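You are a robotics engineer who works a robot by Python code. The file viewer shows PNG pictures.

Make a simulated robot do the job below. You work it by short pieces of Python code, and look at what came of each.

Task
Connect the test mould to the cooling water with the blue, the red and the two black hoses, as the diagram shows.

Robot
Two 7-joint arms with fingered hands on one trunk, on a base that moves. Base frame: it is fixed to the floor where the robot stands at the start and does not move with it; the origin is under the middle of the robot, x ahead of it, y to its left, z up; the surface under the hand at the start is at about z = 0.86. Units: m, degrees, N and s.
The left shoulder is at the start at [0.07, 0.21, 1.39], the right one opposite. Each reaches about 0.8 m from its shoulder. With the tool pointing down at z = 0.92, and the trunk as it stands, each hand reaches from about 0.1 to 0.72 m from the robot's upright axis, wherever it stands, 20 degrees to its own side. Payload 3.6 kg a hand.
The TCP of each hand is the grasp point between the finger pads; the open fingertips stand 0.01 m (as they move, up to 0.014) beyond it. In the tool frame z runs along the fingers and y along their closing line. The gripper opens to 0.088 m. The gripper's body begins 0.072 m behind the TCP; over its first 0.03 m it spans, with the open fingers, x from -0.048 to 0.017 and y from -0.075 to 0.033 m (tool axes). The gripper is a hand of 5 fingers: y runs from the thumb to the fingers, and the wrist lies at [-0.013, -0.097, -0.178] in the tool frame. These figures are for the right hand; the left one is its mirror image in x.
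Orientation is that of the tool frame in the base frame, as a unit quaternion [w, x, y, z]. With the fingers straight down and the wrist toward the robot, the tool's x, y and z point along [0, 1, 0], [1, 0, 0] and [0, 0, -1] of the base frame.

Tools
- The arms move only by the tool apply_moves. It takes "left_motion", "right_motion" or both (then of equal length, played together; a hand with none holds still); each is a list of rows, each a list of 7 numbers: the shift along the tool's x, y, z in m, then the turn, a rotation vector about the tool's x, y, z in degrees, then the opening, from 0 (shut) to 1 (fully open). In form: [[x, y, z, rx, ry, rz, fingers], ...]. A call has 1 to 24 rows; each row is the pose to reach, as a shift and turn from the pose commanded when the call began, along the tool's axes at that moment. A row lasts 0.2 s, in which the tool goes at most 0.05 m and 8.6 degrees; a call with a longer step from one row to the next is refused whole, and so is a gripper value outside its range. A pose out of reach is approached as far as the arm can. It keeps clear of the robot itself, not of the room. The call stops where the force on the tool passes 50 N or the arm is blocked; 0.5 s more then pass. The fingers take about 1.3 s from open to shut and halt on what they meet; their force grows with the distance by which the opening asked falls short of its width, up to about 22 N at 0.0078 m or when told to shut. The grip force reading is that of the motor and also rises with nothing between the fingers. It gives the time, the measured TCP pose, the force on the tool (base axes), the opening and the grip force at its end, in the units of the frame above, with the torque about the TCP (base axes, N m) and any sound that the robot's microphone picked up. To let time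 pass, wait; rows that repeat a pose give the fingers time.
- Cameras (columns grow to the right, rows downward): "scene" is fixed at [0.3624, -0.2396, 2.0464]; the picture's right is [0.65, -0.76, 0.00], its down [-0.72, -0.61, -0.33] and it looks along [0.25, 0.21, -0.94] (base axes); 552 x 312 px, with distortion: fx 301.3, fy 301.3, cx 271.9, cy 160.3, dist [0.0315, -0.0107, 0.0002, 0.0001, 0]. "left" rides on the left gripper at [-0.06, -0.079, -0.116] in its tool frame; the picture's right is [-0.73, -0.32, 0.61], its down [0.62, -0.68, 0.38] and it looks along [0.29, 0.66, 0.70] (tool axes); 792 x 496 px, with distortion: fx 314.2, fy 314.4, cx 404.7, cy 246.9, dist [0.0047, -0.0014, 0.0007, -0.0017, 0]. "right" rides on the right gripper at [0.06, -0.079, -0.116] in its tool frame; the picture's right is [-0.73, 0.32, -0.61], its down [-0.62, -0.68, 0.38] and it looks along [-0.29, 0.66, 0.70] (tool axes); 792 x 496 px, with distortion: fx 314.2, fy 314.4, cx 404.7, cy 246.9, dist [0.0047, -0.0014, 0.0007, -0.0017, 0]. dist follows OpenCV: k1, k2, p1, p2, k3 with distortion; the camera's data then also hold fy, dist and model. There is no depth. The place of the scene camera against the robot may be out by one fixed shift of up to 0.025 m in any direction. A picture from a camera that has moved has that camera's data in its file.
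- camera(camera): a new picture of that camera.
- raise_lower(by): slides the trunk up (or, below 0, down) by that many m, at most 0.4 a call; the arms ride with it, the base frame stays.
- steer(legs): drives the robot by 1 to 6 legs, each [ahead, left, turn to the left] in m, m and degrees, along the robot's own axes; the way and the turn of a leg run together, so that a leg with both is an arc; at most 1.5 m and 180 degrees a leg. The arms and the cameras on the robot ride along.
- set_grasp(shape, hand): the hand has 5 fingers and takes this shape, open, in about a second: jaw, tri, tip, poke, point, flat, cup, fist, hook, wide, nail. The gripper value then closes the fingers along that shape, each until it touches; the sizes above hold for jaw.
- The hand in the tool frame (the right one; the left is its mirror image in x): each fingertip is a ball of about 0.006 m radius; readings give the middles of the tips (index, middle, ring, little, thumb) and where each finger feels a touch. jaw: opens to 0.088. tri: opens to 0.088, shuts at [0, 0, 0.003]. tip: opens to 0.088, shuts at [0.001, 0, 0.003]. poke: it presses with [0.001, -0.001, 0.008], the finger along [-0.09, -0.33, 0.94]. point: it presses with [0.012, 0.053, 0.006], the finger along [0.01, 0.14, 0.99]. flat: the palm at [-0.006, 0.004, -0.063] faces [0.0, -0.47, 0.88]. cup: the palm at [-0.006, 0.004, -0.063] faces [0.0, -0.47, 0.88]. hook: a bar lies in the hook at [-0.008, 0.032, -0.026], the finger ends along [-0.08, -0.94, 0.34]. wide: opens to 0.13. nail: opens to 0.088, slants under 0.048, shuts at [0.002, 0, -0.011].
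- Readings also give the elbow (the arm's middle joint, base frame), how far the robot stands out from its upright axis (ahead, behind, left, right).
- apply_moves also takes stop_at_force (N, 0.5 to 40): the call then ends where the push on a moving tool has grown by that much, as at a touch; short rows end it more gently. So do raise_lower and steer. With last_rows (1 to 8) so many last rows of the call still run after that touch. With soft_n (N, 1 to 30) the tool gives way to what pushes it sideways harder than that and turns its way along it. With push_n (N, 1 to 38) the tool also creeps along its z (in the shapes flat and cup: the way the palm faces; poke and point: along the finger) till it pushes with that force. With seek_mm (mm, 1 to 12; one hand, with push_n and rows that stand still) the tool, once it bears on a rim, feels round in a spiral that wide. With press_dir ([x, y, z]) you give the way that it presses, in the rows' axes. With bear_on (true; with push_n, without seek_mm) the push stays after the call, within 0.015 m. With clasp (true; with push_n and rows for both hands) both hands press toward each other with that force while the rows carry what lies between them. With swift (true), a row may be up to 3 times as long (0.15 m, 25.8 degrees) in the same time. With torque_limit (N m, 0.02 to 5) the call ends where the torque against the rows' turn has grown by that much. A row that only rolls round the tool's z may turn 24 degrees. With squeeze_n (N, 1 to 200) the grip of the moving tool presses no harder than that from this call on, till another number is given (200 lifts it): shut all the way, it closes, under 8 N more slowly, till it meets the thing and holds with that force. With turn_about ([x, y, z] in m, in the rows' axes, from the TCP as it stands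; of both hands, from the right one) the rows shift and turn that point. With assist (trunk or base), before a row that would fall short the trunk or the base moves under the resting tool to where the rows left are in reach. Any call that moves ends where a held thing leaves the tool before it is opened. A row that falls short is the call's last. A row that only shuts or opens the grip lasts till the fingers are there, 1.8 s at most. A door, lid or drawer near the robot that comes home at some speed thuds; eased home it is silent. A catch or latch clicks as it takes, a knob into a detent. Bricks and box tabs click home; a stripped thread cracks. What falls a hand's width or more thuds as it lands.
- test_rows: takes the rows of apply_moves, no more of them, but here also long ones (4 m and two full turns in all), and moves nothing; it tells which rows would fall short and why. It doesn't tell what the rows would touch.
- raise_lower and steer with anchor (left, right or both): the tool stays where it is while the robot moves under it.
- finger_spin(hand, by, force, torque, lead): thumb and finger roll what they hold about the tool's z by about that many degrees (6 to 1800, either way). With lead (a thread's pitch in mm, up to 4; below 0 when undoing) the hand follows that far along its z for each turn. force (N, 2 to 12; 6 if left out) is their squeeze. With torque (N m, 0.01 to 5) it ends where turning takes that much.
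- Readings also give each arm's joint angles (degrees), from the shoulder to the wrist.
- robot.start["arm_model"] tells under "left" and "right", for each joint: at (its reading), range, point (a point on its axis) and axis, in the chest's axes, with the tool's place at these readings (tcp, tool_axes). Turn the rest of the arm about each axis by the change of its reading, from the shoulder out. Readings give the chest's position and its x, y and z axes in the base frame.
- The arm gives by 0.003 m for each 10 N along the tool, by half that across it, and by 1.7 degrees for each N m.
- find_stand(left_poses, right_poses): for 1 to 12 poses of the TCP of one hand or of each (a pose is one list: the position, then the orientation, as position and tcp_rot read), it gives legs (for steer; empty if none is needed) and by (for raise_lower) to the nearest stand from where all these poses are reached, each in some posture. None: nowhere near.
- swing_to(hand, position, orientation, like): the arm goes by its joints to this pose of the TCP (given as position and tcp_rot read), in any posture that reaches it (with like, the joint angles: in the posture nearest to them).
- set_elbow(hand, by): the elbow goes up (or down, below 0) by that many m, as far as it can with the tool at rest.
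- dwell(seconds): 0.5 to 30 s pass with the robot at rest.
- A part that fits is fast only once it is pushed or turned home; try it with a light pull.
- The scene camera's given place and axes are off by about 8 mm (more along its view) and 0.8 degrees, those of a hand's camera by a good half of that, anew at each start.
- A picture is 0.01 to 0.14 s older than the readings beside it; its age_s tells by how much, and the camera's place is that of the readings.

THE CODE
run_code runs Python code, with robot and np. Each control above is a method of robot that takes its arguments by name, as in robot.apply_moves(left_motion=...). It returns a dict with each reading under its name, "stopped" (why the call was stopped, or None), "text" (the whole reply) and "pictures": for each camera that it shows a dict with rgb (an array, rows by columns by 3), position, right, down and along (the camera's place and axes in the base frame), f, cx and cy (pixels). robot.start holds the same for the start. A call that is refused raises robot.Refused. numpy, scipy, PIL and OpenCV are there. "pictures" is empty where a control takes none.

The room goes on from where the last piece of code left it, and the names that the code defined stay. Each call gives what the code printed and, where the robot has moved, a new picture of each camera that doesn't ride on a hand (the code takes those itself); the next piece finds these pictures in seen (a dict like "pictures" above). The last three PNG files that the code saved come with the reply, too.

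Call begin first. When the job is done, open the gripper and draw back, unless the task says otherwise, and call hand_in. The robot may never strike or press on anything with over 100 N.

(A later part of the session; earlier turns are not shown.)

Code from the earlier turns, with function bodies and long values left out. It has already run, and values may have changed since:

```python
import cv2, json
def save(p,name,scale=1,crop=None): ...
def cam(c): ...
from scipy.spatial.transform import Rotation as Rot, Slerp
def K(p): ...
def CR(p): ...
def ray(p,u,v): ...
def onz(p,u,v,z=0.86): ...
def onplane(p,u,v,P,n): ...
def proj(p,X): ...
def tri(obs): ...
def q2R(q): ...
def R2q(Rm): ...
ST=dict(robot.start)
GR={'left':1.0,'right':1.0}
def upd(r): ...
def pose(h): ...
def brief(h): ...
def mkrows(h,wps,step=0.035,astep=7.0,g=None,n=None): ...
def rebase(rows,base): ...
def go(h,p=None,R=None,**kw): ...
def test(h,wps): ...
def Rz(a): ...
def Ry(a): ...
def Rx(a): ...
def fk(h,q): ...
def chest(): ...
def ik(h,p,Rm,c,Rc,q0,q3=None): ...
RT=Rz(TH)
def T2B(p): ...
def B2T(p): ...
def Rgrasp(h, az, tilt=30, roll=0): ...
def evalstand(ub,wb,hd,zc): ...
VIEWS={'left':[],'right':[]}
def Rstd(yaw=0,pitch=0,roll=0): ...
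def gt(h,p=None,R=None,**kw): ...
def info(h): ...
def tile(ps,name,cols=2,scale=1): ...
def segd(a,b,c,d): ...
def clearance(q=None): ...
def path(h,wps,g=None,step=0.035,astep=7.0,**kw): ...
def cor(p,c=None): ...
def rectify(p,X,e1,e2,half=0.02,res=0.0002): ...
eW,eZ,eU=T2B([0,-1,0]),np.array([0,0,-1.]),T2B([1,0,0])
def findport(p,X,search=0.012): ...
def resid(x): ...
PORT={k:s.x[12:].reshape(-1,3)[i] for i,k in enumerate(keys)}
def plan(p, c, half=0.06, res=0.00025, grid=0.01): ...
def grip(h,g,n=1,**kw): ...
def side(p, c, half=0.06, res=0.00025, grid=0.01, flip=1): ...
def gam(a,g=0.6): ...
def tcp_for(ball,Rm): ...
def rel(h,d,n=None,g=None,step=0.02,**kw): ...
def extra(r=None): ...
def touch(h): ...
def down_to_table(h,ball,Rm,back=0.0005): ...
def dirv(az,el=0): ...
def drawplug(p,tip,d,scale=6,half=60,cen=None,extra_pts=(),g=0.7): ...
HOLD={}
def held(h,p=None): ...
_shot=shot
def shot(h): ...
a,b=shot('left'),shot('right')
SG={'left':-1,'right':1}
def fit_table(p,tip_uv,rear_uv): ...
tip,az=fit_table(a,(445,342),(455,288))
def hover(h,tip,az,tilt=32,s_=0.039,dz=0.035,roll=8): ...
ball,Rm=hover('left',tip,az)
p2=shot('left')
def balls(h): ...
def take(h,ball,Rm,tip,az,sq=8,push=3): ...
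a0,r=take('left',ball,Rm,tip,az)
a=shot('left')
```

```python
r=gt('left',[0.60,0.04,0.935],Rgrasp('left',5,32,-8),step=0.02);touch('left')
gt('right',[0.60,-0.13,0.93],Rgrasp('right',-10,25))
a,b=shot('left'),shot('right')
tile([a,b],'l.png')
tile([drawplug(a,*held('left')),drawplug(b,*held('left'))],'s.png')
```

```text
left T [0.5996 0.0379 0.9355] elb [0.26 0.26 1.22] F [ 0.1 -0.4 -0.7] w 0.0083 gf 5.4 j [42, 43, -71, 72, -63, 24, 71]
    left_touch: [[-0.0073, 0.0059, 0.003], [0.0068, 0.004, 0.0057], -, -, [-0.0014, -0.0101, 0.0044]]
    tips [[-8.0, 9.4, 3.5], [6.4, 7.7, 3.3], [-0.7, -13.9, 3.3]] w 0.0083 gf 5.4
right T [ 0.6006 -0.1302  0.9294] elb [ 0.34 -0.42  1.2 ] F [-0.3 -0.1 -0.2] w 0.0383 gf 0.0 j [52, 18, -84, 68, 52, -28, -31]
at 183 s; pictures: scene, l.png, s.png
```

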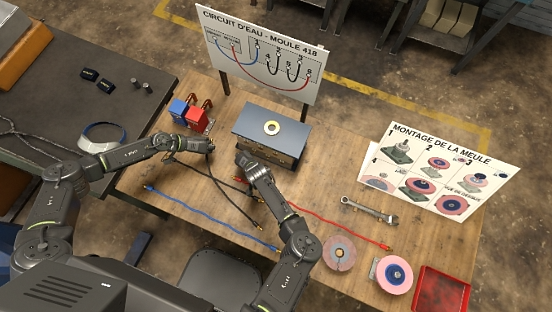

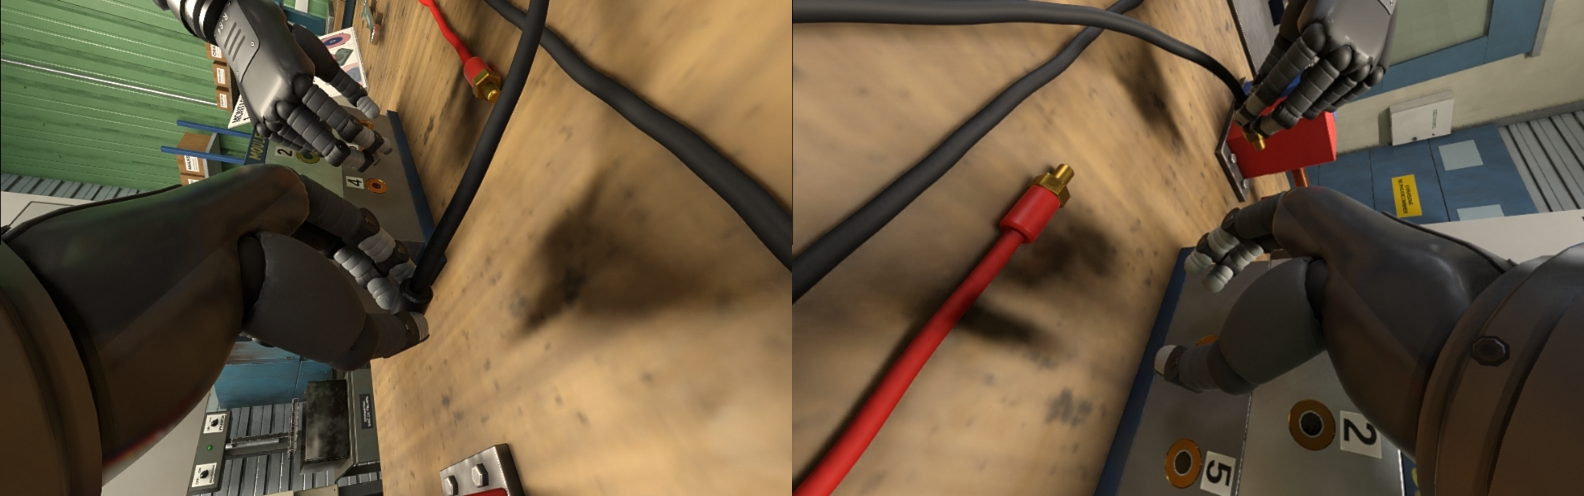

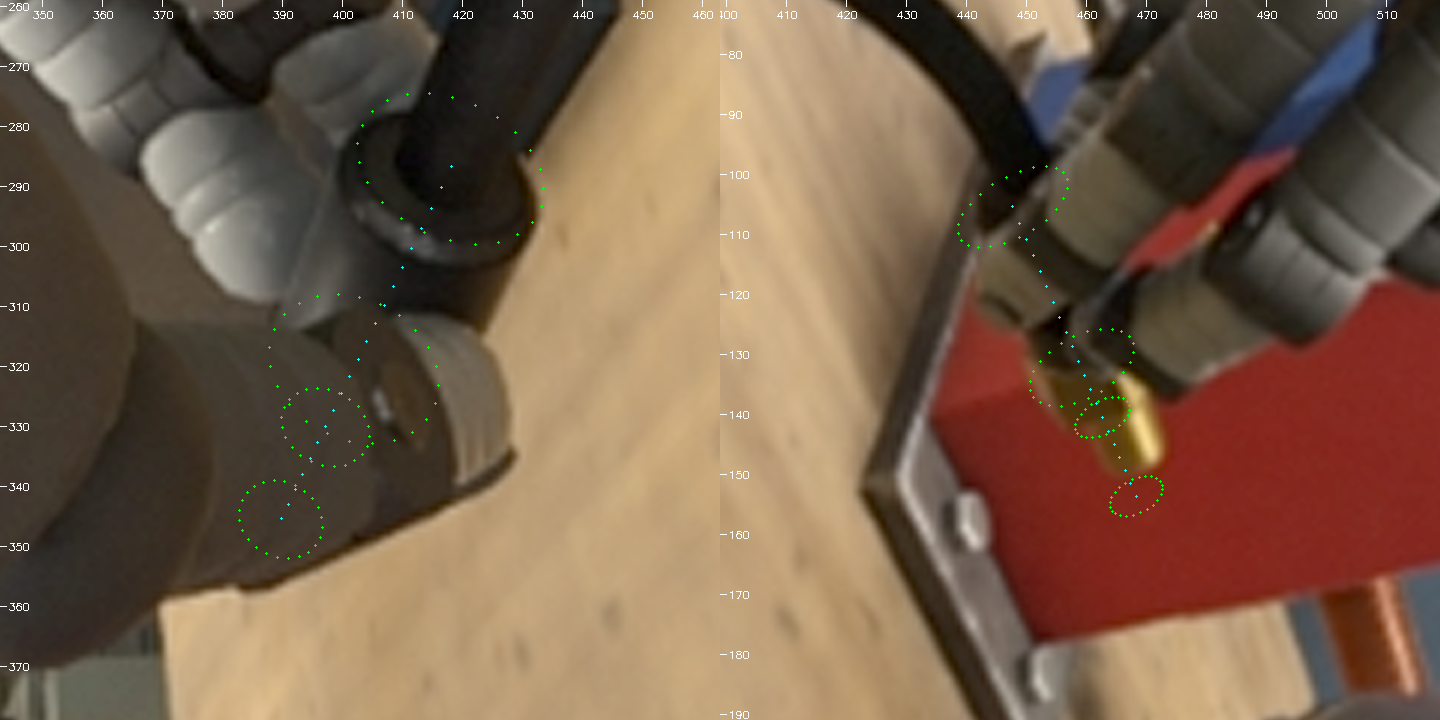

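```python
gt('right',[0.56,-0.33,1.02],Rgrasp('right',-25,25))
r=gt('left',[0.52,0.08,0.96],Rgrasp('left',40,32,-8),step=0.02);touch('left')
if not r['stopped']: r=gt('left',[0.41,0.095,0.93],Rgrasp('left',85,32,-8),step=0.02);touch('left')
a,b=shot('left'),shot('right')
tile([a,b],'l.png')
```

```text
right T [ 0.5599 -0.3307  1.0188] elb [ 0.25 -0.59  1.26] F [-0.2  0.2 -0.8] w 0.0383 gf 0.0 j [48, 54, -73, 104, 47, -36, -15]
elbow lowered; clearance 0.098
elbow lowered; clearance 0.106
left T [0.519  0.081  0.9606] elb [0.1  0.22 1.12] F [0.4 0.5 0.3] w 0.0065 gf 5.5 j [-5, 32, -17, 107, -157, 37, 148]
    left_touch: [[-0.0066, 0.0056, 0.0034], [0.0058, 0.0033, 0.006], -, -, [-0.0012, -0.0099, 0.0041]]
    tips [[-6.9, 9.0, 4.1], [7.9, 7.7, 4.0], [0.1, -13.2, 2.9]] w 0.0065 gf 5.5
off by 0.0796
left T [0.4863 0.0853 0.9504] elb [0.06 0.01 1.09] F [-0.6  0.5  0.5] w 0.0082 gf 5.5 j [-13, -11, 13, 112, -164, 47, 110]
    left_touch: [[-0.0066, 0.0063, 0.0033], [0.0059, 0.0052, 0.0065], -, -, [-0.0002, -0.0085, 0.0035]]
    tips [[-7.7, 8.2, 3.1], [6.8, 8.1, 4.0], [1.1, -13.9, 1.3]] w 0.0082 gf 5.5
at 195 s; pictures: scene, l.png
```

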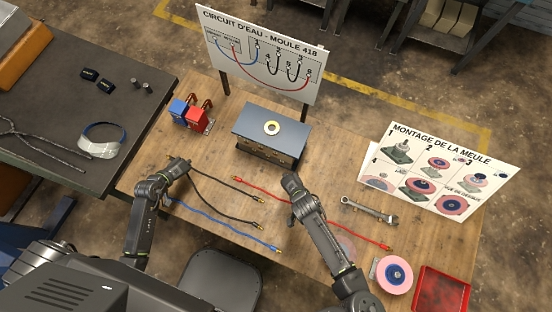

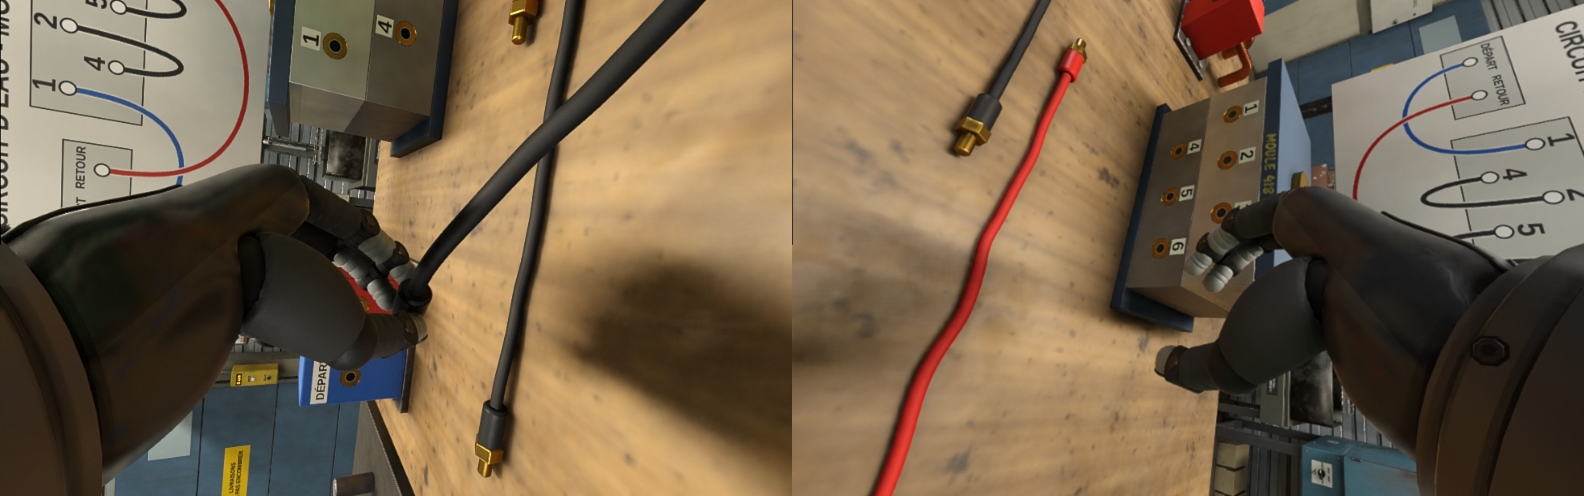

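```python
extra();print(B2T(held('left')[1]@RT.T))
for az_ in [40,50,60]:
    print(az_,test('left',[(T2B([0.44,0.10,0.92]),Rgrasp('left',az_,32,-8)),(T2B([0.43,0.10,0.874]),Rgrasp('left',az_,32,-8))]))
```

```text
> left_touch: [[-0.0066, 0.0063, 0.0033], [0.0059, 0.0052, 0.0065], -, -, [-0.0002, -0.0085, 0.0035]]
  > left hand out of reach, approached as far as the arm can: row 1 (row 1: the arm would meet the robot's body; short by 0.016 m and 6.0 degrees)
[ 0.5983  0.8013 -0.0016]
40 every row is in reach
left fingertips at the last pose, as now bent (base frame): [[0.389, 0.21, 0.867], [0.394, 0.222, 0.874], [0.367, 0.217, 0.929], [0.369, 0.223, 0.938], [0.373, 0.229, 0.87]]
50 every row is in reach
left fingertips at the last pose, as now bent (base frame): [[0.39, 0.211, 0.868], [0.394, 0.224, 0.874], [0.367, 0.215, 0.929], [0.369, 0.221, 0.938], [0.371, 0.227, 0.87]]
60 left hand would fall short: row 1 (row 1: the arm would meet the robot's body; short by 0.047 m and 5.0 degrees; another posture of the arm reaches the last pose; with assist the robot looks for a place from which the rows are in reach)
left fingertips at the last pose, as now bent (base frame): [[0.392, 0.213, 0.868], [0.393, 0.226, 0.874], [0.368, 0.212, 0.929], [0.369, 0.218, 0.938], [0.37, 0.225, 0.87]]
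at 195 s; pictures: scene
```

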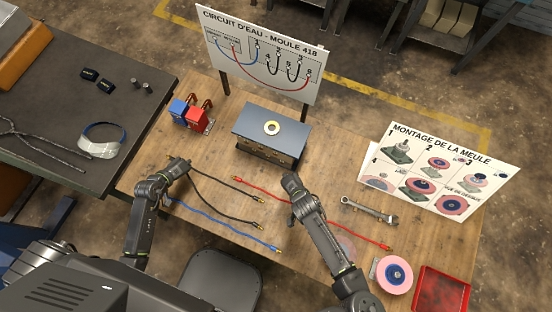

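```python
def putdown(h,p,Rm):
    gt(h,[p[0],p[1],0.90],Rm,step=0.02)
    go(h,T2B([p[0],p[1],0.88]),Rm,step=0.01)
    go(h,T2B([p[0],p[1],0.870]),Rm,step=0.003,stop_at_force=2.0)
    grip(h,0.32);rel(h,[0,0,0.05])
putdown('left',[0.43,0.10],Rgrasp('left',48,32,-8))
gt('left',[0.52,0.0,1.10],Rgrasp('left',30,32))
def iksol(h,p,Rm,q0):
    c,Rc=chest();q,e,pts=ik(h,T2B(p),Rm,c,Rc,np.array(q0,float),q0[2]);return q,e,B2T(pts[3])
q,e,el=iksol('left',[0.52,0.0,1.10],Rgrasp('left',30,32),[10,30,-20,110,20,-50,-20]);print(q,e,el,clearance(q))
```

```text
left T [0.4301 0.1021 0.9002] elb [-0.    0.09  1.1 ] F [-0.8 -0.2 -0.2] w 0.0089 gf 5.7 j [-24, 5, 6, 108, -149, 33, 110]
STOPPED stopped in row 3 (left hand): the force on the tool changed by as much as was asked; the commanded pose now lies on the row's line, as far along as the tool got
off by 0.005
left T [ 0.5166 -0.0009  1.101 ] elb [0.18 0.17 1.11] F [ 1.  -0.2  0.6] w 0.0278 gf 0.1 j [10, 21, -18, 126, -158, 79, 141]
[ 11.5677  24.0163 -20.     124.7821  24.0203 -76.8753 -36.8215] 6.872854442516523e-15 [0.1822 0.1791 1.1169] 0.19854792510511926
at 203 s; pictures: scene
```

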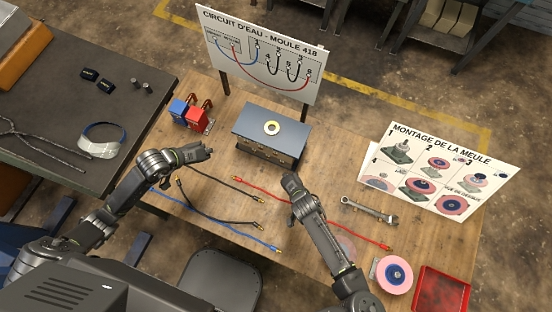

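```python
def fkb(h,q):
    c,Rc=chest();p,Rm,pts=fk(h,q);return c+Rc@p,Rc@Rm
def unflip(h):
    q=np.array(ST[h+'_joint angles'],float);q[5]=8*np.sign(q[5])
    p,Rm=fkb(h,q);print('via',B2T(p))
    if B2T(p)[2]<1.08: print('too low');return
    upd(robot.swing_to(hand=h,position=p.tolist(),orientation=[float(x) for x in R2q(Rm)],like=q.tolist()));info(h)
    q2=q.copy();q2[4]=q[4]-180*np.sign(q[4]);q2[5]=-q[5];q2[6]=q[6]-180*np.sign(q[6])
    upd(robot.swing_to(hand=h,position=p.tolist(),orientation=[float(x) for x in R2q(Rm)],like=q2.tolist()));info(h)
q=np.array(ST['left_joint angles'],float);q[5]=8;print(B2T(fkb('left',q)[0]))
unflip('left')
```

```text
[ 0.5646 -0.0511  1.3268]
via [ 0.5646 -0.0511  1.3268]
left T [ 0.5641 -0.0505  1.3274] elb [0.3  0.3  1.36] F [-0.2  0.2  0.5] w 0.0278 gf 0.0 j [85, 55, -111, 126, -65, -62, 88]
left T [ 0.5651 -0.0506  1.326 ] elb [0.3  0.3  1.38] F [-0.3 -0.2  0.5] w 0.0278 gf 0.0 j [91, 53, -118, 126, -64, -66, 90]
at 207 s; pictures: scene
```

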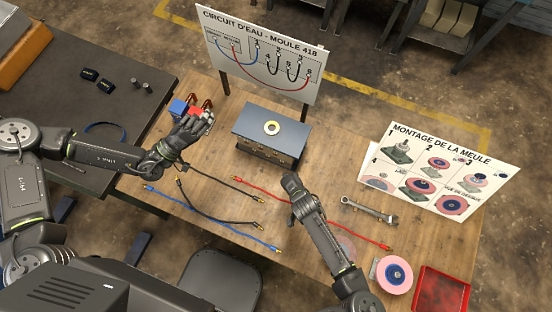

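```python
extra();print(clearance())
q=np.array(ST['left_joint angles'],float);p,Rm=pose('left')
for q3 in [-118,-110,-100,-85,-70,-55,-40,-20]:
    q[2]=q3;q,e,el=iksol('left',B2T(p),Rm,q);print(q.round(),round(e,4),el,round(clearance(q),3))
```

```text
0.07761052695963011
[  91.   53. -118.  126.  -64.  -65.   90.] 0.0 [0.3039 0.2926 1.3765] 0.078
[  84.   55. -110.  126.  -65.  -61.   88.] 0.0 [0.2958 0.2979 1.3563] 0.07
[  76.   56. -100.  126.  -66.  -56.   85.] 0.0 [0.286  0.3017 1.3327] 0.062
[ 63.  56. -85. 126. -67. -49.  81.] 0.0 [0.2717 0.3026 1.2987] 0.058
[ 50.  55. -70. 126. -68. -42.  77.] 0.0 [0.2566 0.2978 1.264 ] 0.063
[ 37.  51. -55. 126. -68. -33.  72.] 0.0 [0.2394 0.2854 1.2256] 0.079
[ 25.  43. -40. 126. -64. -23.  62.] 0.0 [0.2184 0.2593 1.1808] 0.11
[ 12.  24. -20. 126.   5.  -8. -19.] 0.0 [0.1839 0.1789 1.1134] 0.198
at 207 s; pictures: none, as the robot has not moved
```

```python
for i in range(6):
    p,Rm=pose('left')
    r=upd(robot.apply_moves(left_motion=[[float(x) for x in Rm.T@T2B([0.008,-0.02,-0.005])]+[0,0,0,GR['left']]]))
    print(B2T(ST['left_elbow']),round(clearance(),3),r['stopped']);extra()
    if r['stopped'] or clearance()<0.07: break
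info('left')
q=np.array(ST['left_joint angles'],float);p,Rm=pose('left')
for q3 in [-118,-100,-85,-70,-55,-40,-20]:
    q[2]=q3;q,e,el=iksol('left',B2T(p),Rm,q);print(q.round(),round(e,4),el,round(clearance(q),3))
```

```text
[0.3206 0.2785 1.3743] 0.1 None
[0.3377 0.2606 1.366 ] 0.124 None
[0.3473 0.2415 1.3581] 0.146 None
[0.36   0.2229 1.3522] 0.166 None
[0.368  0.2052 1.3456] 0.186 None
[0.3739 0.1878 1.3386] 0.205 None
left T [ 0.6129 -0.1699  1.2971] elb [0.37 0.19 1.34] F [ 0.7 -0.3 -0.2] w 0.0278 gf 0.1 j [82, 28, -110, 107, -58, -68, 84]
[  89.   26. -118.  106.  -54.  -73.   88.] 0.0 [0.3856 0.1736 1.3663] 0.218
[  74.   30. -100.  106.  -61.  -61.   80.] 0.0 [0.3657 0.1933 1.3043] 0.194
[ 62.  31. -85. 106. -66. -51.  74.] 0.0 [0.3445 0.1953 1.2554] 0.183
[ 49.  28. -70. 106. -69. -40.  68.] 0.0 [0.3189 0.1849 1.2082] 0.184
[ 37.  23. -55. 106. -72. -28.  60.] 0.0 [0.2881 0.1594 1.1627] 0.202
[ 26.  13. -40. 106. -70. -14.  47.] 0.0 [0.2513 0.1132 1.1229] 0.247
[  14.   -8.  -20.  106. -112.   12.   70.] 0.0 [0.1986 0.0105 1.099 ] 0.34
at 212 s; pictures: scene
```

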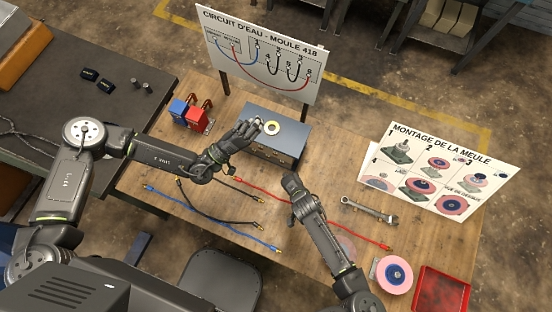

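```python
gt('right',[0.54,-0.40,1.02],Rgrasp('right',-45,25))
gt('left',[0.56,-0.12,1.12],Rgrasp('left',60,25))
upd(robot.set_elbow(hand='left',by=-0.12));info('left');print(clearance())
gt('left',[0.52,0.08,1.0],Rgrasp('left',80,25));print(clearance())
gt('right',[0.52,-0.25,1.0],Rgrasp('right',-60,15))
a,b=shot('left'),shot('right')
tile([a,b],'l.png')
tile([plan(a,[0.47,0.14,0.869],0.09,0.0003),plan(b,[0.47,-0.22,0.869],0.09,0.0003)],'s.png')
```

```text
right T [ 0.5381 -0.3997  1.0212] elb [ 0.22 -0.62  1.27] F [ 0.  -1.6  0. ] w 0.0383 gf 0.0 j [39, 62, -66, 112, 28, -44, 12]
left T [ 0.5603 -0.1222  1.1187] elb [0.39 0.15 1.37] F [0.6 0.2 0.8] w 0.0278 gf 0.0 j [87, 21, -106, 106, 37, -75, 60]
left T [ 0.5604 -0.1219  1.1188] elb [0.39 0.16 1.33] F [ 0.1 -0.1  0.6] w 0.0278 gf 0.1 j [79, 23, -96, 106, 33, -81, 53]
0.23062661547467872
left T [0.517  0.0811 1.0013] elb [0.32 0.27 1.33] F [ 0.3 -0.3  0.2] w 0.0278 gf 0.0 j [79, 46, -120, 113, 19, -72, 78]
0.11148796318478915
right T [ 0.5198 -0.2495  0.9991] elb [ 0.26 -0.52  1.18] F [ 0.1 -0.   0.5] w 0.0383 gf 0.1 j [36, 37, -66, 110, 15, -69, 33]
at 224 s; pictures: scene, l.png, s.png
```

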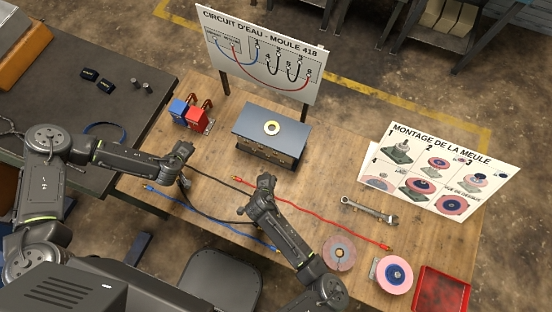

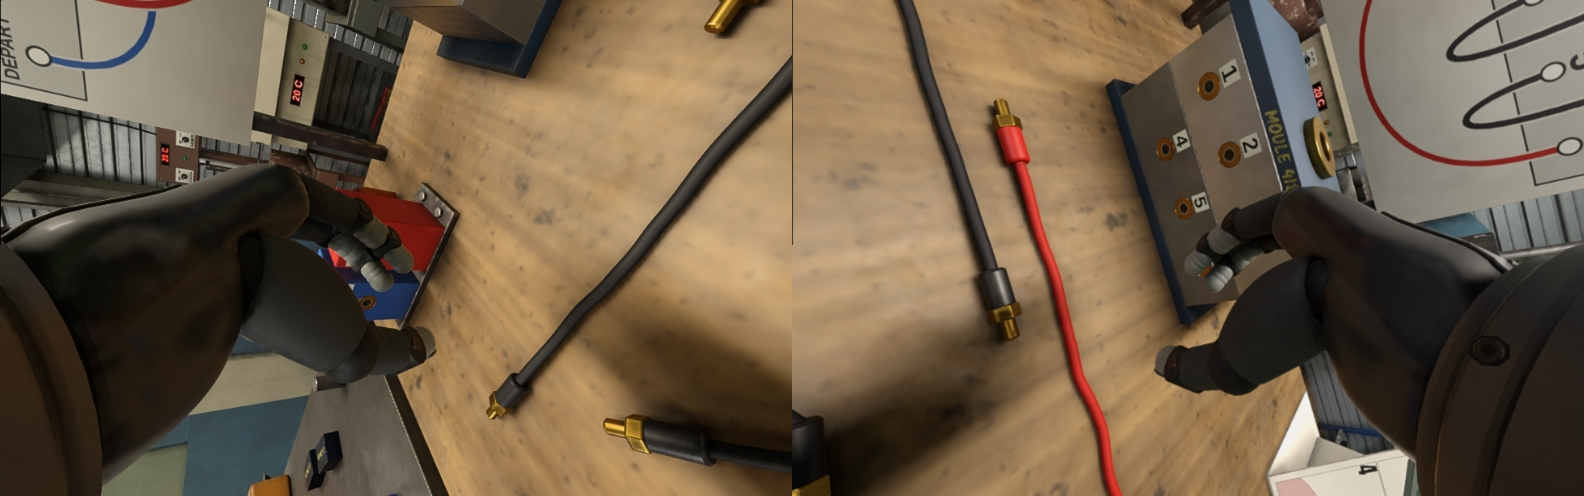

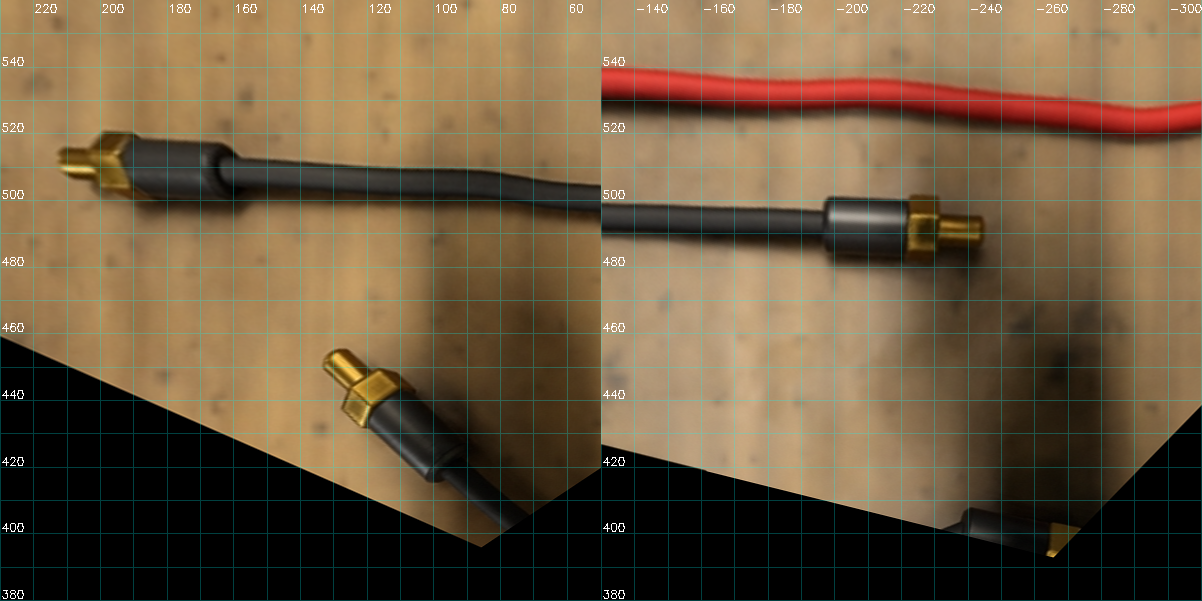

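```python
r=upd(robot.steer(legs=[[0,-0.05,0]]));print(r['stopped'],r['robot x, y, heading'],clearance())
def portcheck(p,keys_=None):
    out={}
    for k,X in PORT.items():
        if keys_ and k not in keys_: continue
        q=cor(p);o=findport(q,X,0.006)
        if o is not None and o[1]>0.8 and o[2]>0.45:
            Xn=onplane(q,*o[0],X,eU);out[k]=(B2T(Xn-X)[1:]*1000).round(1).tolist()
    return out
print(portcheck(b))
a,b=shot('left'),shot('right');print(portcheck(a),portcheck(b))
def fix_elbow():
    q=np.array(ST['left_joint angles'],float);p,Rm=pose('left');best=None
    for dq in (-10,10):
        q1=q.copy();q1[2]+=dq;q1,e,el=iksol('left',B2T(p),Rm,q1)
        if e<0.01 and (best is None or clearance(q1)>best[0]): best=(clearance(q1),np.sign(el[2]-B2T(ST['left_elbow'])[2]))
    return upd(robot.set_elbow(hand='left',by=float(0.03*(best[1] if best else -1))))
def path(h,wps,g=None,step=0.035,astep=7.0,**kw):
    rows=mkrows(h,wps,step,astep,g)
    if g is not None: GR[h]=g
    while rows:
        n=24
        if h=='left' and not kw:
            cl=clearance()
            if cl<0.10:
                r=fix_elbow();cl=clearance();print('elbow moved; clearance',round(cl,3))
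                if cl<0.085: r['stopped']='guard';print('GUARD');return r
            n=int(np.clip((cl-0.075)/0.022,1,24))
        c=rows[:n];r=upd(robot.apply_moves(**{h+'_motion':c},**kw))
        for l in r['text'].split('\n'):
            if 'out of reach' in l or 'leant' in l: print('  >',l)
        if r['stopped']:
            if 'as was asked' not in r['stopped']: print('STOPPED',r['stopped'])
            break
        rows=rebase(rows[n:],c[-1])
    pe=wps[-1][0]
    if pe is not None and not r['stopped']:
        e=np.linalg.norm(pose(h)[0]-pe)
        if e>0.004: print('off by',round(e,4))
    return r
gt('left',[0.55,0.12,1.0],Rgrasp('left',60,30));print(clearance())
Rm=Rgrasp('right',-70,0)
print(test('right',[(T2B([0.499,-0.03,0.92]),Rm),(T2B([0.499,-0.03,0.872]),Rm),(T2B([0.42,-0.03,0.872]),Rm)]))
```

```text
None [0.0861, -0.1807, 17.2] 0.15335446555001278
{'1': [0.8, 0.8], '2': [0.6, 1.0], '4': [0.8, 1.2], '5': [0.8, 1.0]}
{} {'1': [-0.4, 1.4], '2': [-0.4, 1.4], '3': [-0.2, 1.2], '4': [-0.4, 1.8], '5': [-0.2, 1.8], '6': [0.4, 1.8]}
off by 0.0041
left T [0.5486 0.1186 1.0036] elb [0.27 0.26 1.34] F [-1.  -0.6  0. ] w 0.0278 gf 0.1 j [82, 60, -124, 107, 9, -44, 58]
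0.09219808054034297
every row is in reach
right fingertips at the last pose, as now bent (base frame): [[0.426, 0.114, 0.869], [0.435, 0.102, 0.869], [0.418, 0.072, 0.919], [0.423, 0.063, 0.924], [0.389, 0.077, 0.869]]
at 227 s; pictures: scene
```

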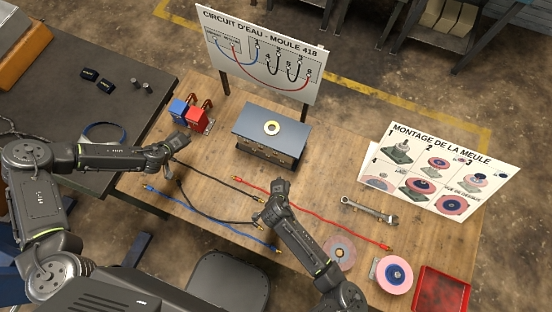

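```python
gt('left',[0.58,0.04,0.99],Rgrasp('left',40,32));print(clearance())
upd(robot.set_elbow(hand='left',by=-0.2));info('left');print(clearance());extra()
gt('left',[0.58,0.17,1.06],Rgrasp('left',50,32));print(clearance())
grip('right',0.3)
gt('right',[0.499,-0.03,0.92],Rm)
go('right',T2B([0.499,-0.03,0.878]),Rm)
go('right',T2B([0.499,-0.03,0.866]),Rm,step=0.002,stop_at_force=2.0);balls('right')
rel('right',[0,0,0.0008])
save(shot('right'),'r.png')
```

```text
elbow moved; clearance 0.112
left T [0.5787 0.0384 0.9879] elb [0.31 0.23 1.34] F [ 0.2 -0.5 -0.2] w 0.0278 gf 0.1 j [80, 50, -124, 100, 3, -33, 53]
0.13488821926106356
left T [0.5785 0.0389 0.9874] elb [0.18 0.17 1.14] F [-0.4 -0.6 -1.4] w 0.0278 gf 0.1 j [12, 33, -24, 100, 25, -50, -33]
0.20808160971585937
left T [0.5832 0.1689 1.0591] elb [0.17 0.23 1.18] F [ 0.3 -0.1  0.3] w 0.0278 gf 0.0 j [12, 46, -12, 102, 38, -54, -32]
0.1456076932821337
right T [ 0.4983 -0.0302  0.9203] elb [ 0.29 -0.34  1.16] F [-0.6  0.1  0. ] w 0.0275 gf 0.0 j [39, -8, -78, 64, 5, -61, 60]
balls [[0.5153, -0.0149, 0.8676], [0.5198, -0.028, 0.8681], [0.4806, -0.0345, 0.8685]]
at 242 s; pictures: scene, r.png
```

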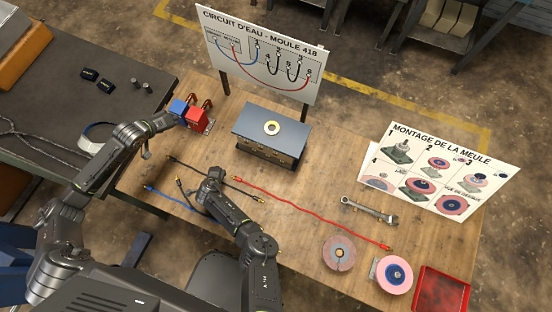

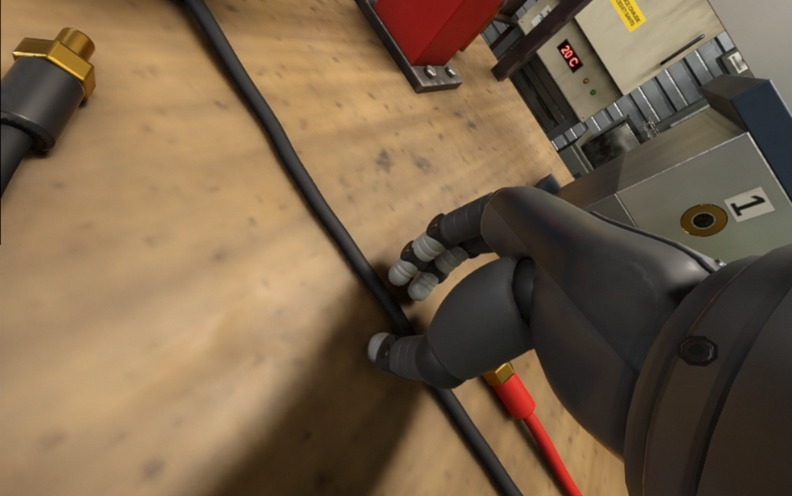

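```python
rel('right',[-0.082,0,0],step=0.01);info('right')
rel('right',[0.006,0,0.002]);rel('right',[0,0,0.06])
gt('right',[0.50,-0.30,1.10],Rgrasp('right',-55,10))
b=shot('right');save(b,'r.png',1.5)
```

```text
right T [ 0.4186 -0.03    0.8712] elb [ 0.28 -0.35  1.14] F [0.1 0.3 0.7] w 0.0276 gf 0.1 j [35, -5, -91, 69, -1, -62, 74]
right T [ 0.4994 -0.3017  1.1003] elb [ 0.3  -0.61  1.27] F [ 0.6 -0.8 -0.8] w 0.0275 gf 0.1 j [58, 48, -76, 124, 36, -70, 40]
at 249 s; pictures: scene, r.png
```

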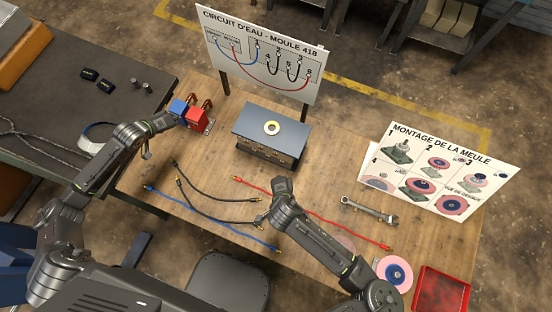

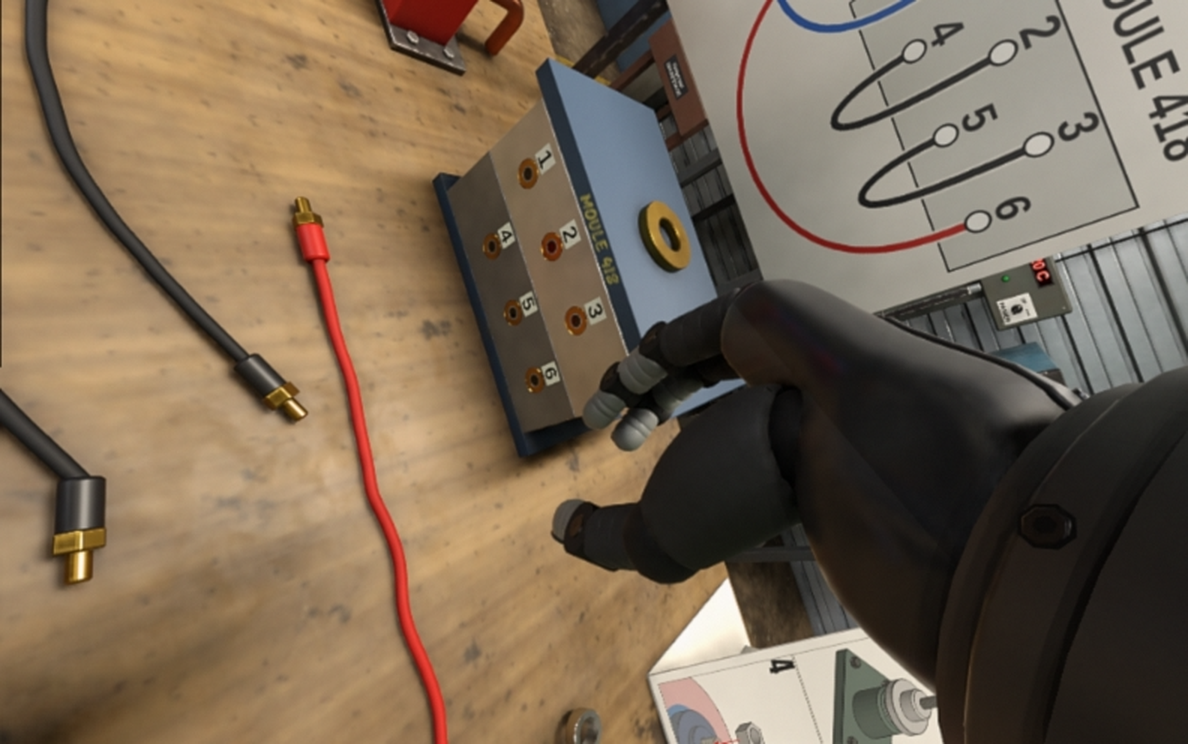

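```python
gt('right',[0.56,-0.52,1.05],Rgrasp('right',-40,25))
gt('left',[0.55,0.0,1.0],Rgrasp('left',70,32))
tip=np.array([0.5385,-0.0785,0.869]);az=88.
ball,Rm=hover('left',tip,az);print(clearance())
a=shot('left')
tile([drawplug(b,tip,dirv(az)),drawplug(a,tip,dirv(az))],'s.png')
```

```text
right T [ 0.559  -0.519   1.0464] elb [ 0.21 -0.69  1.33] F [-0.1 -0.5 -0.4] w 0.0275 gf 0.0 j [57, 71, -83, 104, 52, -29, -8]
left T [0.5499 0.0027 0.998 ] elb [0.18 0.09 1.1 ] F [-0.7  0.4  0.3] w 0.0278 gf 0.1 j [9, 17, -25, 106, -13, -72, -1]
left T [ 0.5359 -0.121   0.908 ] elb [ 0.18 -0.02  1.1 ] F [ 0.1 -0.3  0.1] w 0.0278 gf 0.0 j [12, -3, -39, 76, -48, -70, 38]
0.38566109963872114
at 256 s; pictures: scene, s.png
```

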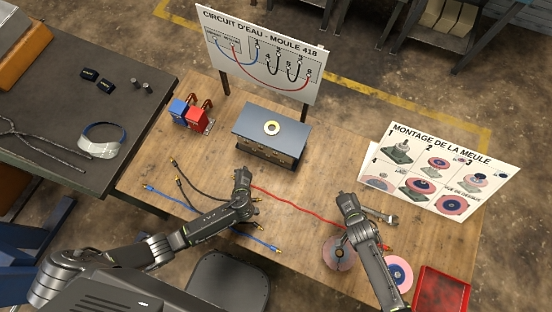

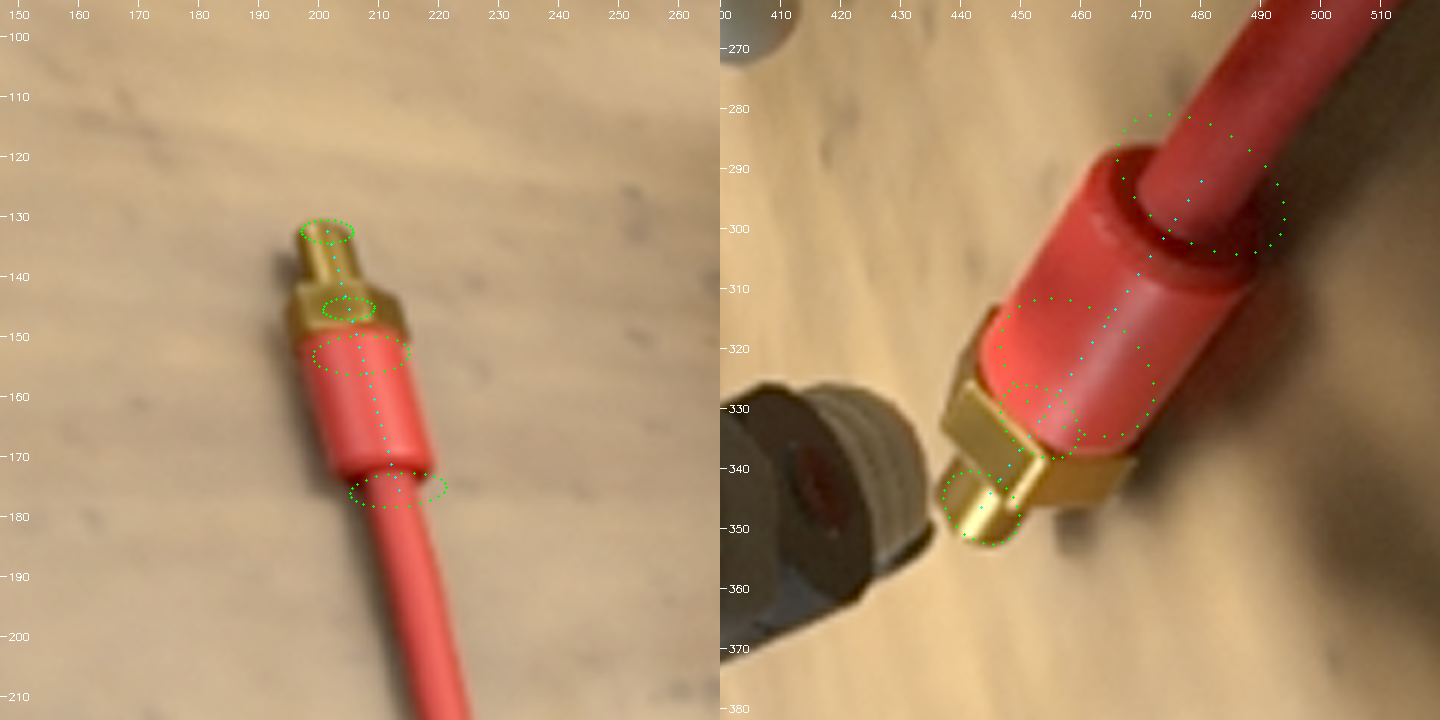

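```python
PL=0.047
def drawplug(p,tip,d,scale=6,half=60,cen=None,extra_pts=(),g=0.7,ports=()):
    q=cor(p);tip=np.array(tip,float);d=np.array(d,float)/np.linalg.norm(d)
    c=proj(q,T2B(tip-d*0.022) if cen is None else T2B(cen))[0].round().astype(int)
    M=np.array([[scale,0,(half-c[0])*scale],[0,scale,(half-c[1])*scale]],float)
    im=gam(cv2.warpAffine(q['rgb'],M,(2*half*scale,2*half*scale),flags=cv2.INTER_CUBIC),g)
    a=np.cross(d,[0,0,1.]);a/=np.linalg.norm(a);b=np.cross(d,a);th=np.linspace(0,2*np.pi,20,endpoint=False)
    def px(X): return (proj(q,np.atleast_2d(X)@RT.T)-c+half)*scale
    def dots(X,col):
        for x in px(X): cv2.circle(im,tuple(int(v) for v in x.round()),1,col,-1)
    for s_,r_ in [(0,0.0033),(0.014,0.004),(0.023,0.0075),(PL,0.0073)]: dots(tip-d*s_+r_*(np.outer(np.cos(th),a)+np.outer(np.sin(th),b)),(0,255,0))
    dots(tip-np.outer(np.linspace(0,PL,16),d),(0,255,255))
    for k in ports:
        for r_ in (0.0046,0.011): dots(B2T(PORT[k])+r_*(np.outer(np.cos(th),[0,1,0])+np.outer(np.sin(th),[0,0,1])),(255,0,255))
    for X in extra_pts: cv2.drawMarker(im,tuple(int(v) for v in px(X)[0].round()),(255,0,255),cv2.MARKER_CROSS,12,1)
    st=10 if scale<8 else 5
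    for i in range(-half,half):
        if (c[0]+i)%st==0: x=(i+half)*scale;cv2.line(im,(x,0),(x,6),(255,255,255),1);cv2.putText(im,str(c[0]+i),(x-10,18),0,0.35,(255,255,255),1)
        if (c[1]+i)%st==0: y=(i+half)*scale;cv2.line(im,(0,y),(6,y),(255,255,255),1);cv2.putText(im,str(c[1]+i),(8,y+4),0,0.35,(255,255,255),1)
    return im
def ballfor(tip,az,s_=0.037): return np.array([tip[0],tip[1],0.869])-dirv(az)*s_
tip=np.array([0.538,-0.0785,0.869]);ball=ballfor(tip,az)
a0,r=take('left',ball,Rm,tip,az)
a=shot('left')
tile([drawplug(a0,*held('left',a0)),drawplug(a,*held('left'))],'s.png')
```

```text
balls [[0.557, -0.1211, 0.8673], [0.5562, -0.1096, 0.8767], [0.5166, -0.1134, 0.8679]]
    left_touch: [[-0.0084, 0.0071, 0.0059], [0.0062, 0.0047, 0.0051], -, -, [0.0, -0.0097, 0.0041]]
    tips [[-7.8, 9.3, 4.6], [7.3, 7.9, 3.0], [0.8, -14.6, 3.4]] w 0.0068 gf 7.9
balls [[0.5476, -0.1209, 0.8663], [0.5453, -0.1089, 0.8754], [0.5234, -0.1135, 0.8686]]
left T [ 0.5374 -0.1164  0.873 ] elb [ 0.21 -0.01  1.1 ] F [0.  1.5 3.9] w 0.0068 gf 7.9 j [16, 0, -46, 67, -44, -70, 48]
    left_touch: [[-0.0064, 0.0054, 0.0035], [0.004, 0.0053, 0.0074], -, -, [-0.001, -0.0105, 0.004]]
    tips [[-6.8, 8.5, 4.1], [7.8, 8.4, 3.5], [0.6, -14.5, 3.7]] w 0.0073 gf 7.8
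at 262 s; pictures: scene, s.png
```

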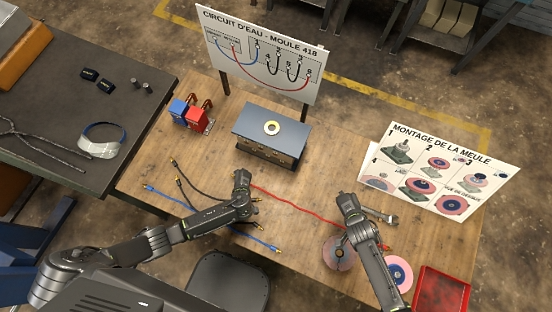

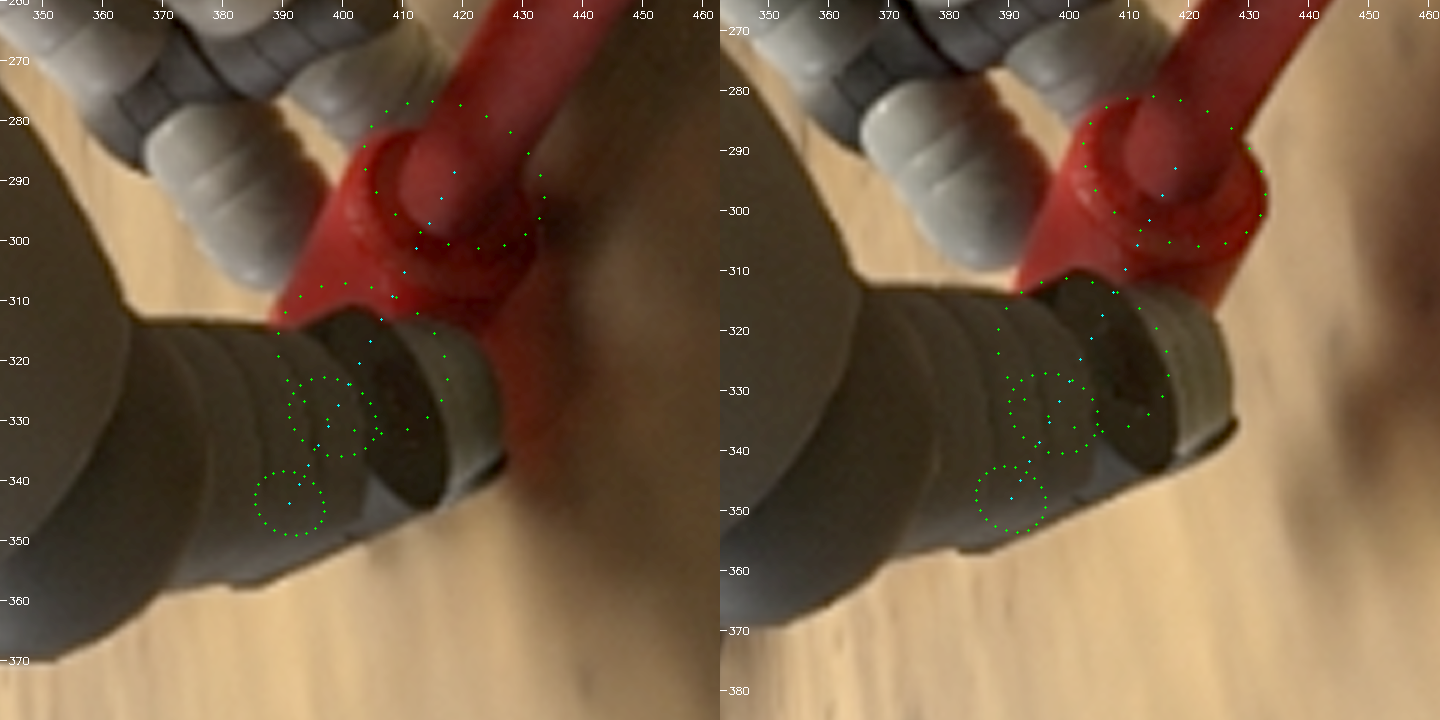

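```python
def chk(r):
    if r['stopped']: raise SystemExit('stopped: '+r['stopped'])
class Halt(Exception): pass
def chk(r):
    if r['stopped']: raise Halt(r['stopped'])
chk(gt('left',[0.54,-0.06,0.935],Rgrasp('left',85,32,-8),step=0.02))
chk(gt('left',[0.54,0.10,0.94],Rgrasp('left',70,32,-8),step=0.02));touch('left')
r=upd(robot.raise_lower(by=-0.08,anchor='both'));print(r['stopped'],ST['chest position']);info('left');print(clearance())
chk(gt('left',[0.57,0.16,0.94],Rgrasp('left',35,32,-8),step=0.02));touch('left');print(clearance())
chk(gt('left',[0.59,0.14,0.937],Rgrasp('left',-1,32,-8),step=0.02));touch('left');print(clearance())
print(held('left'))
save(shot('left'),'l.png')
```

```text
left T [ 0.5397 -0.0599  0.9372] elb [0.18 0.05 1.1 ] F [0.4 0.6 0.5] w 0.0066 gf 8.1 j [12, 11, -42, 90, -35, -73, 34]
left T [0.5416 0.099  0.9395] elb [0.15 0.2  1.15] F [0.5 0.2 0.2] w 0.0066 gf 8.0 j [6, 40, -34, 99, -12, -48, 26]
    left_touch: [[-0.0075, 0.0051, 0.0045], [0.0067, 0.0041, 0.0055], -, -, [-0.0008, -0.0102, 0.0049]]
    tips [[-8.5, 9.2, 3.3], [7.8, 8.7, 4.2], [0.6, -14.5, 3.7]] w 0.0066 gf 8.0
None [0.0883, -0.1807, 1.3089]
left T [0.5407 0.1022 0.9393] elb [0.16 0.23 1.09] F [-0.4  0.   0.1] w 0.0066 gf 7.7 j [10, 47, -33, 113, -2, -59, 22]
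0.17004813866432028
left T [0.5716 0.1581 0.9392] elb [0.18 0.29 1.21] F [-0.7  0.  -0.1] w 0.0056 gf 7.8 j [40, 70, -69, 95, 63, -11, -32]
    left_touch: [[-0.0073, 0.0061, 0.0035], [0.0045, 0.0042, 0.0077], -, -, [-0.0007, -0.0093, 0.0043]]
    tips [[-8.5, 9.2, 3.3], [8.2, 6.8, 3.3], [-0.3, -12.4, 2.8]] w 0.0056 gf 7.8
0.0875859804220807
elbow moved; clearance 0.096
elbow moved; clearance 0.102
left T [0.5902 0.1395 0.9386] elb [0.22 0.24 1.14] F [ 0.9  0.2 -0.6] w 0.0055 gf 7.6 j [29, 50, -31, 69, 109, -60, -118]
    left_touch: [[-0.0067, 0.0053, 0.0034], [0.006, 0.0028, 0.0054], -, -, [-0.0011, -0.0091, 0.0038]]
    tips [[-8.5, 9.2, 3.3], [8.2, 6.8, 3.3], [-0.3, -12.4, 2.8]] w 0.0055 gf 7.6
0.1166336635922017
(array([0.6281, 0.1393, 0.9346]), array([ 0.9997, -0.0239, -0.0002]))
at 280 s; pictures: scene, l.png
```

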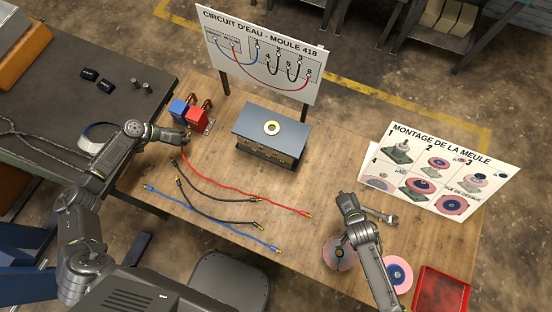

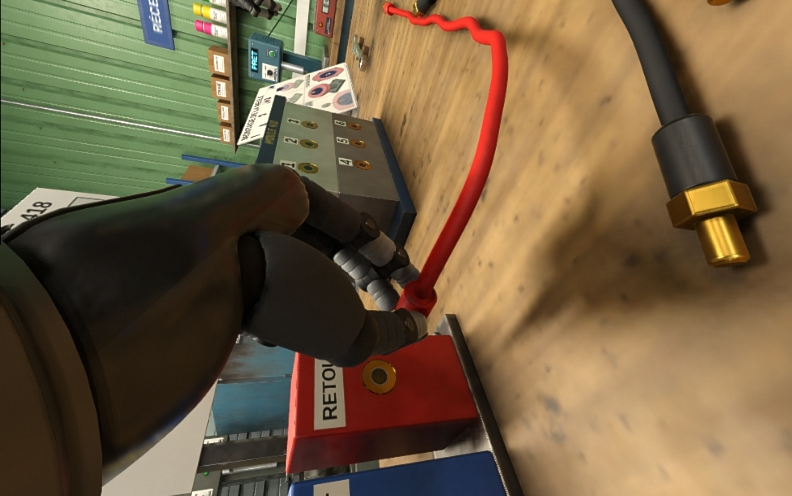

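```python
MOUNT={}
for h in ('left','right'):
    ts=[p['tR'].T@(p['position']-p['tp']) for p in VIEWS[h]];Rs=Rot.from_matrix([p['tR'].T@CR(p) for p in VIEWS[h]])
    MOUNT[h]=(np.median(ts,0),Rs.mean().as_matrix());print(h,MOUNT[h][0],np.std(ts,0),np.degrees((Rs*Rs.mean().inv()).magnitude()).round(2).max())
def fakecam(h,p,Rm):
    q=dict(VIEWS[h][-1]);q.pop('raw',None);q['position']=T2B(p)+Rm@MOUNT[h][0];M=Rm@MOUNT[h][1];q['right'],q['down'],q['along']=M.T;return cor(q)
def viewinfo(h,p,Rm,X):
    q=fakecam(h,p,Rm);d=np.array(X)-B2T(q['position'])
    qq,e,el=iksol(h,p,Rm,[50,20,-80,80,40,-35,-20])
    print(p,'cam',B2T(q['position']).round(3),'px',proj(q,T2B(X))[0].round(),'dist',np.linalg.norm(d).round(3),'dir',(d/np.linalg.norm(d)).round(2),'ik',round(e,3),qq.round().astype(int).tolist(),el.round(2))
X=[0.645,0.139,0.933]
viewinfo('right',[0.61,0.01,0.95],Rgrasp('right',-10,15),X)
viewinfo('right',[0.61,0.01,0.97],Rgrasp('right',-10,10),X)
viewinfo('right',[0.61,0.02,0.93],Rgrasp('right',-15,15),X)
viewinfo('right',[0.68,0.04,1.09],Rgrasp('right',-20,10),X)
viewinfo('right',[0.68,0.06,1.09],Rgrasp('right',-10,25),X)
viewinfo('right',[0.70,0.06,1.09],Rgrasp('right',-10,10,15),X)
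```

```text
left [-0.0594 -0.0788 -0.1164] [0.0007 0.0011 0.0007] 0.21
right [ 0.0595 -0.0783 -0.117 ] [0.0007 0.0009 0.001 ] 0.3
[0.61, 0.01, 0.95] cam [ 0.505 -0.054  1.051] px [443. 189.] dist 0.266 dir [ 0.53  0.73 -0.44] ik 0.0 [65, -19, -80, 30, 74, -40, -41] [ 0.36 -0.28  1.19]
[0.61, 0.01, 0.97] cam [ 0.514 -0.056  1.079] px [427. 199.] dist 0.276 dir [ 0.47  0.7  -0.53] ik 0.0 [69, -21, -80, 25, 84, -45, -46] [ 0.36 -0.27  1.21]
[0.61, 0.02, 0.93] cam [ 0.5   -0.035  1.031] px [457. 178.] dist 0.247 dir [ 0.59  0.7  -0.4 ] ik 0.004 [63, -23, -80, 24, 69, -35, -36] [ 0.34 -0.26  1.19]
[0.68, 0.04, 1.09] cam [ 0.574 -0.008  1.199] px [256. 216.] dist 0.312 dir [ 0.23  0.47 -0.85] ik 0.032 [81, -23, -81, 23, 82, -39, -30] [ 0.37 -0.26  1.27]
[0.68, 0.06, 1.09] cam [ 0.559 -0.001  1.174] px [238. 198.] dist 0.292 dir [ 0.29  0.48 -0.83] ik 0.03 [79, -23, -81, 28, 72, -34, -37] [ 0.37 -0.26  1.26]
[0.7, 0.06, 1.09] cam [ 0.6   -0.031  1.174] px [204. 263.] dist 0.298 dir [ 0.15  0.57 -0.81] ik 0.043 [78, -23, -80, 18, 109, -27, -60] [ 0.37 -0.26  1.26]
at 280 s; pictures: none, as the robot has not moved
```

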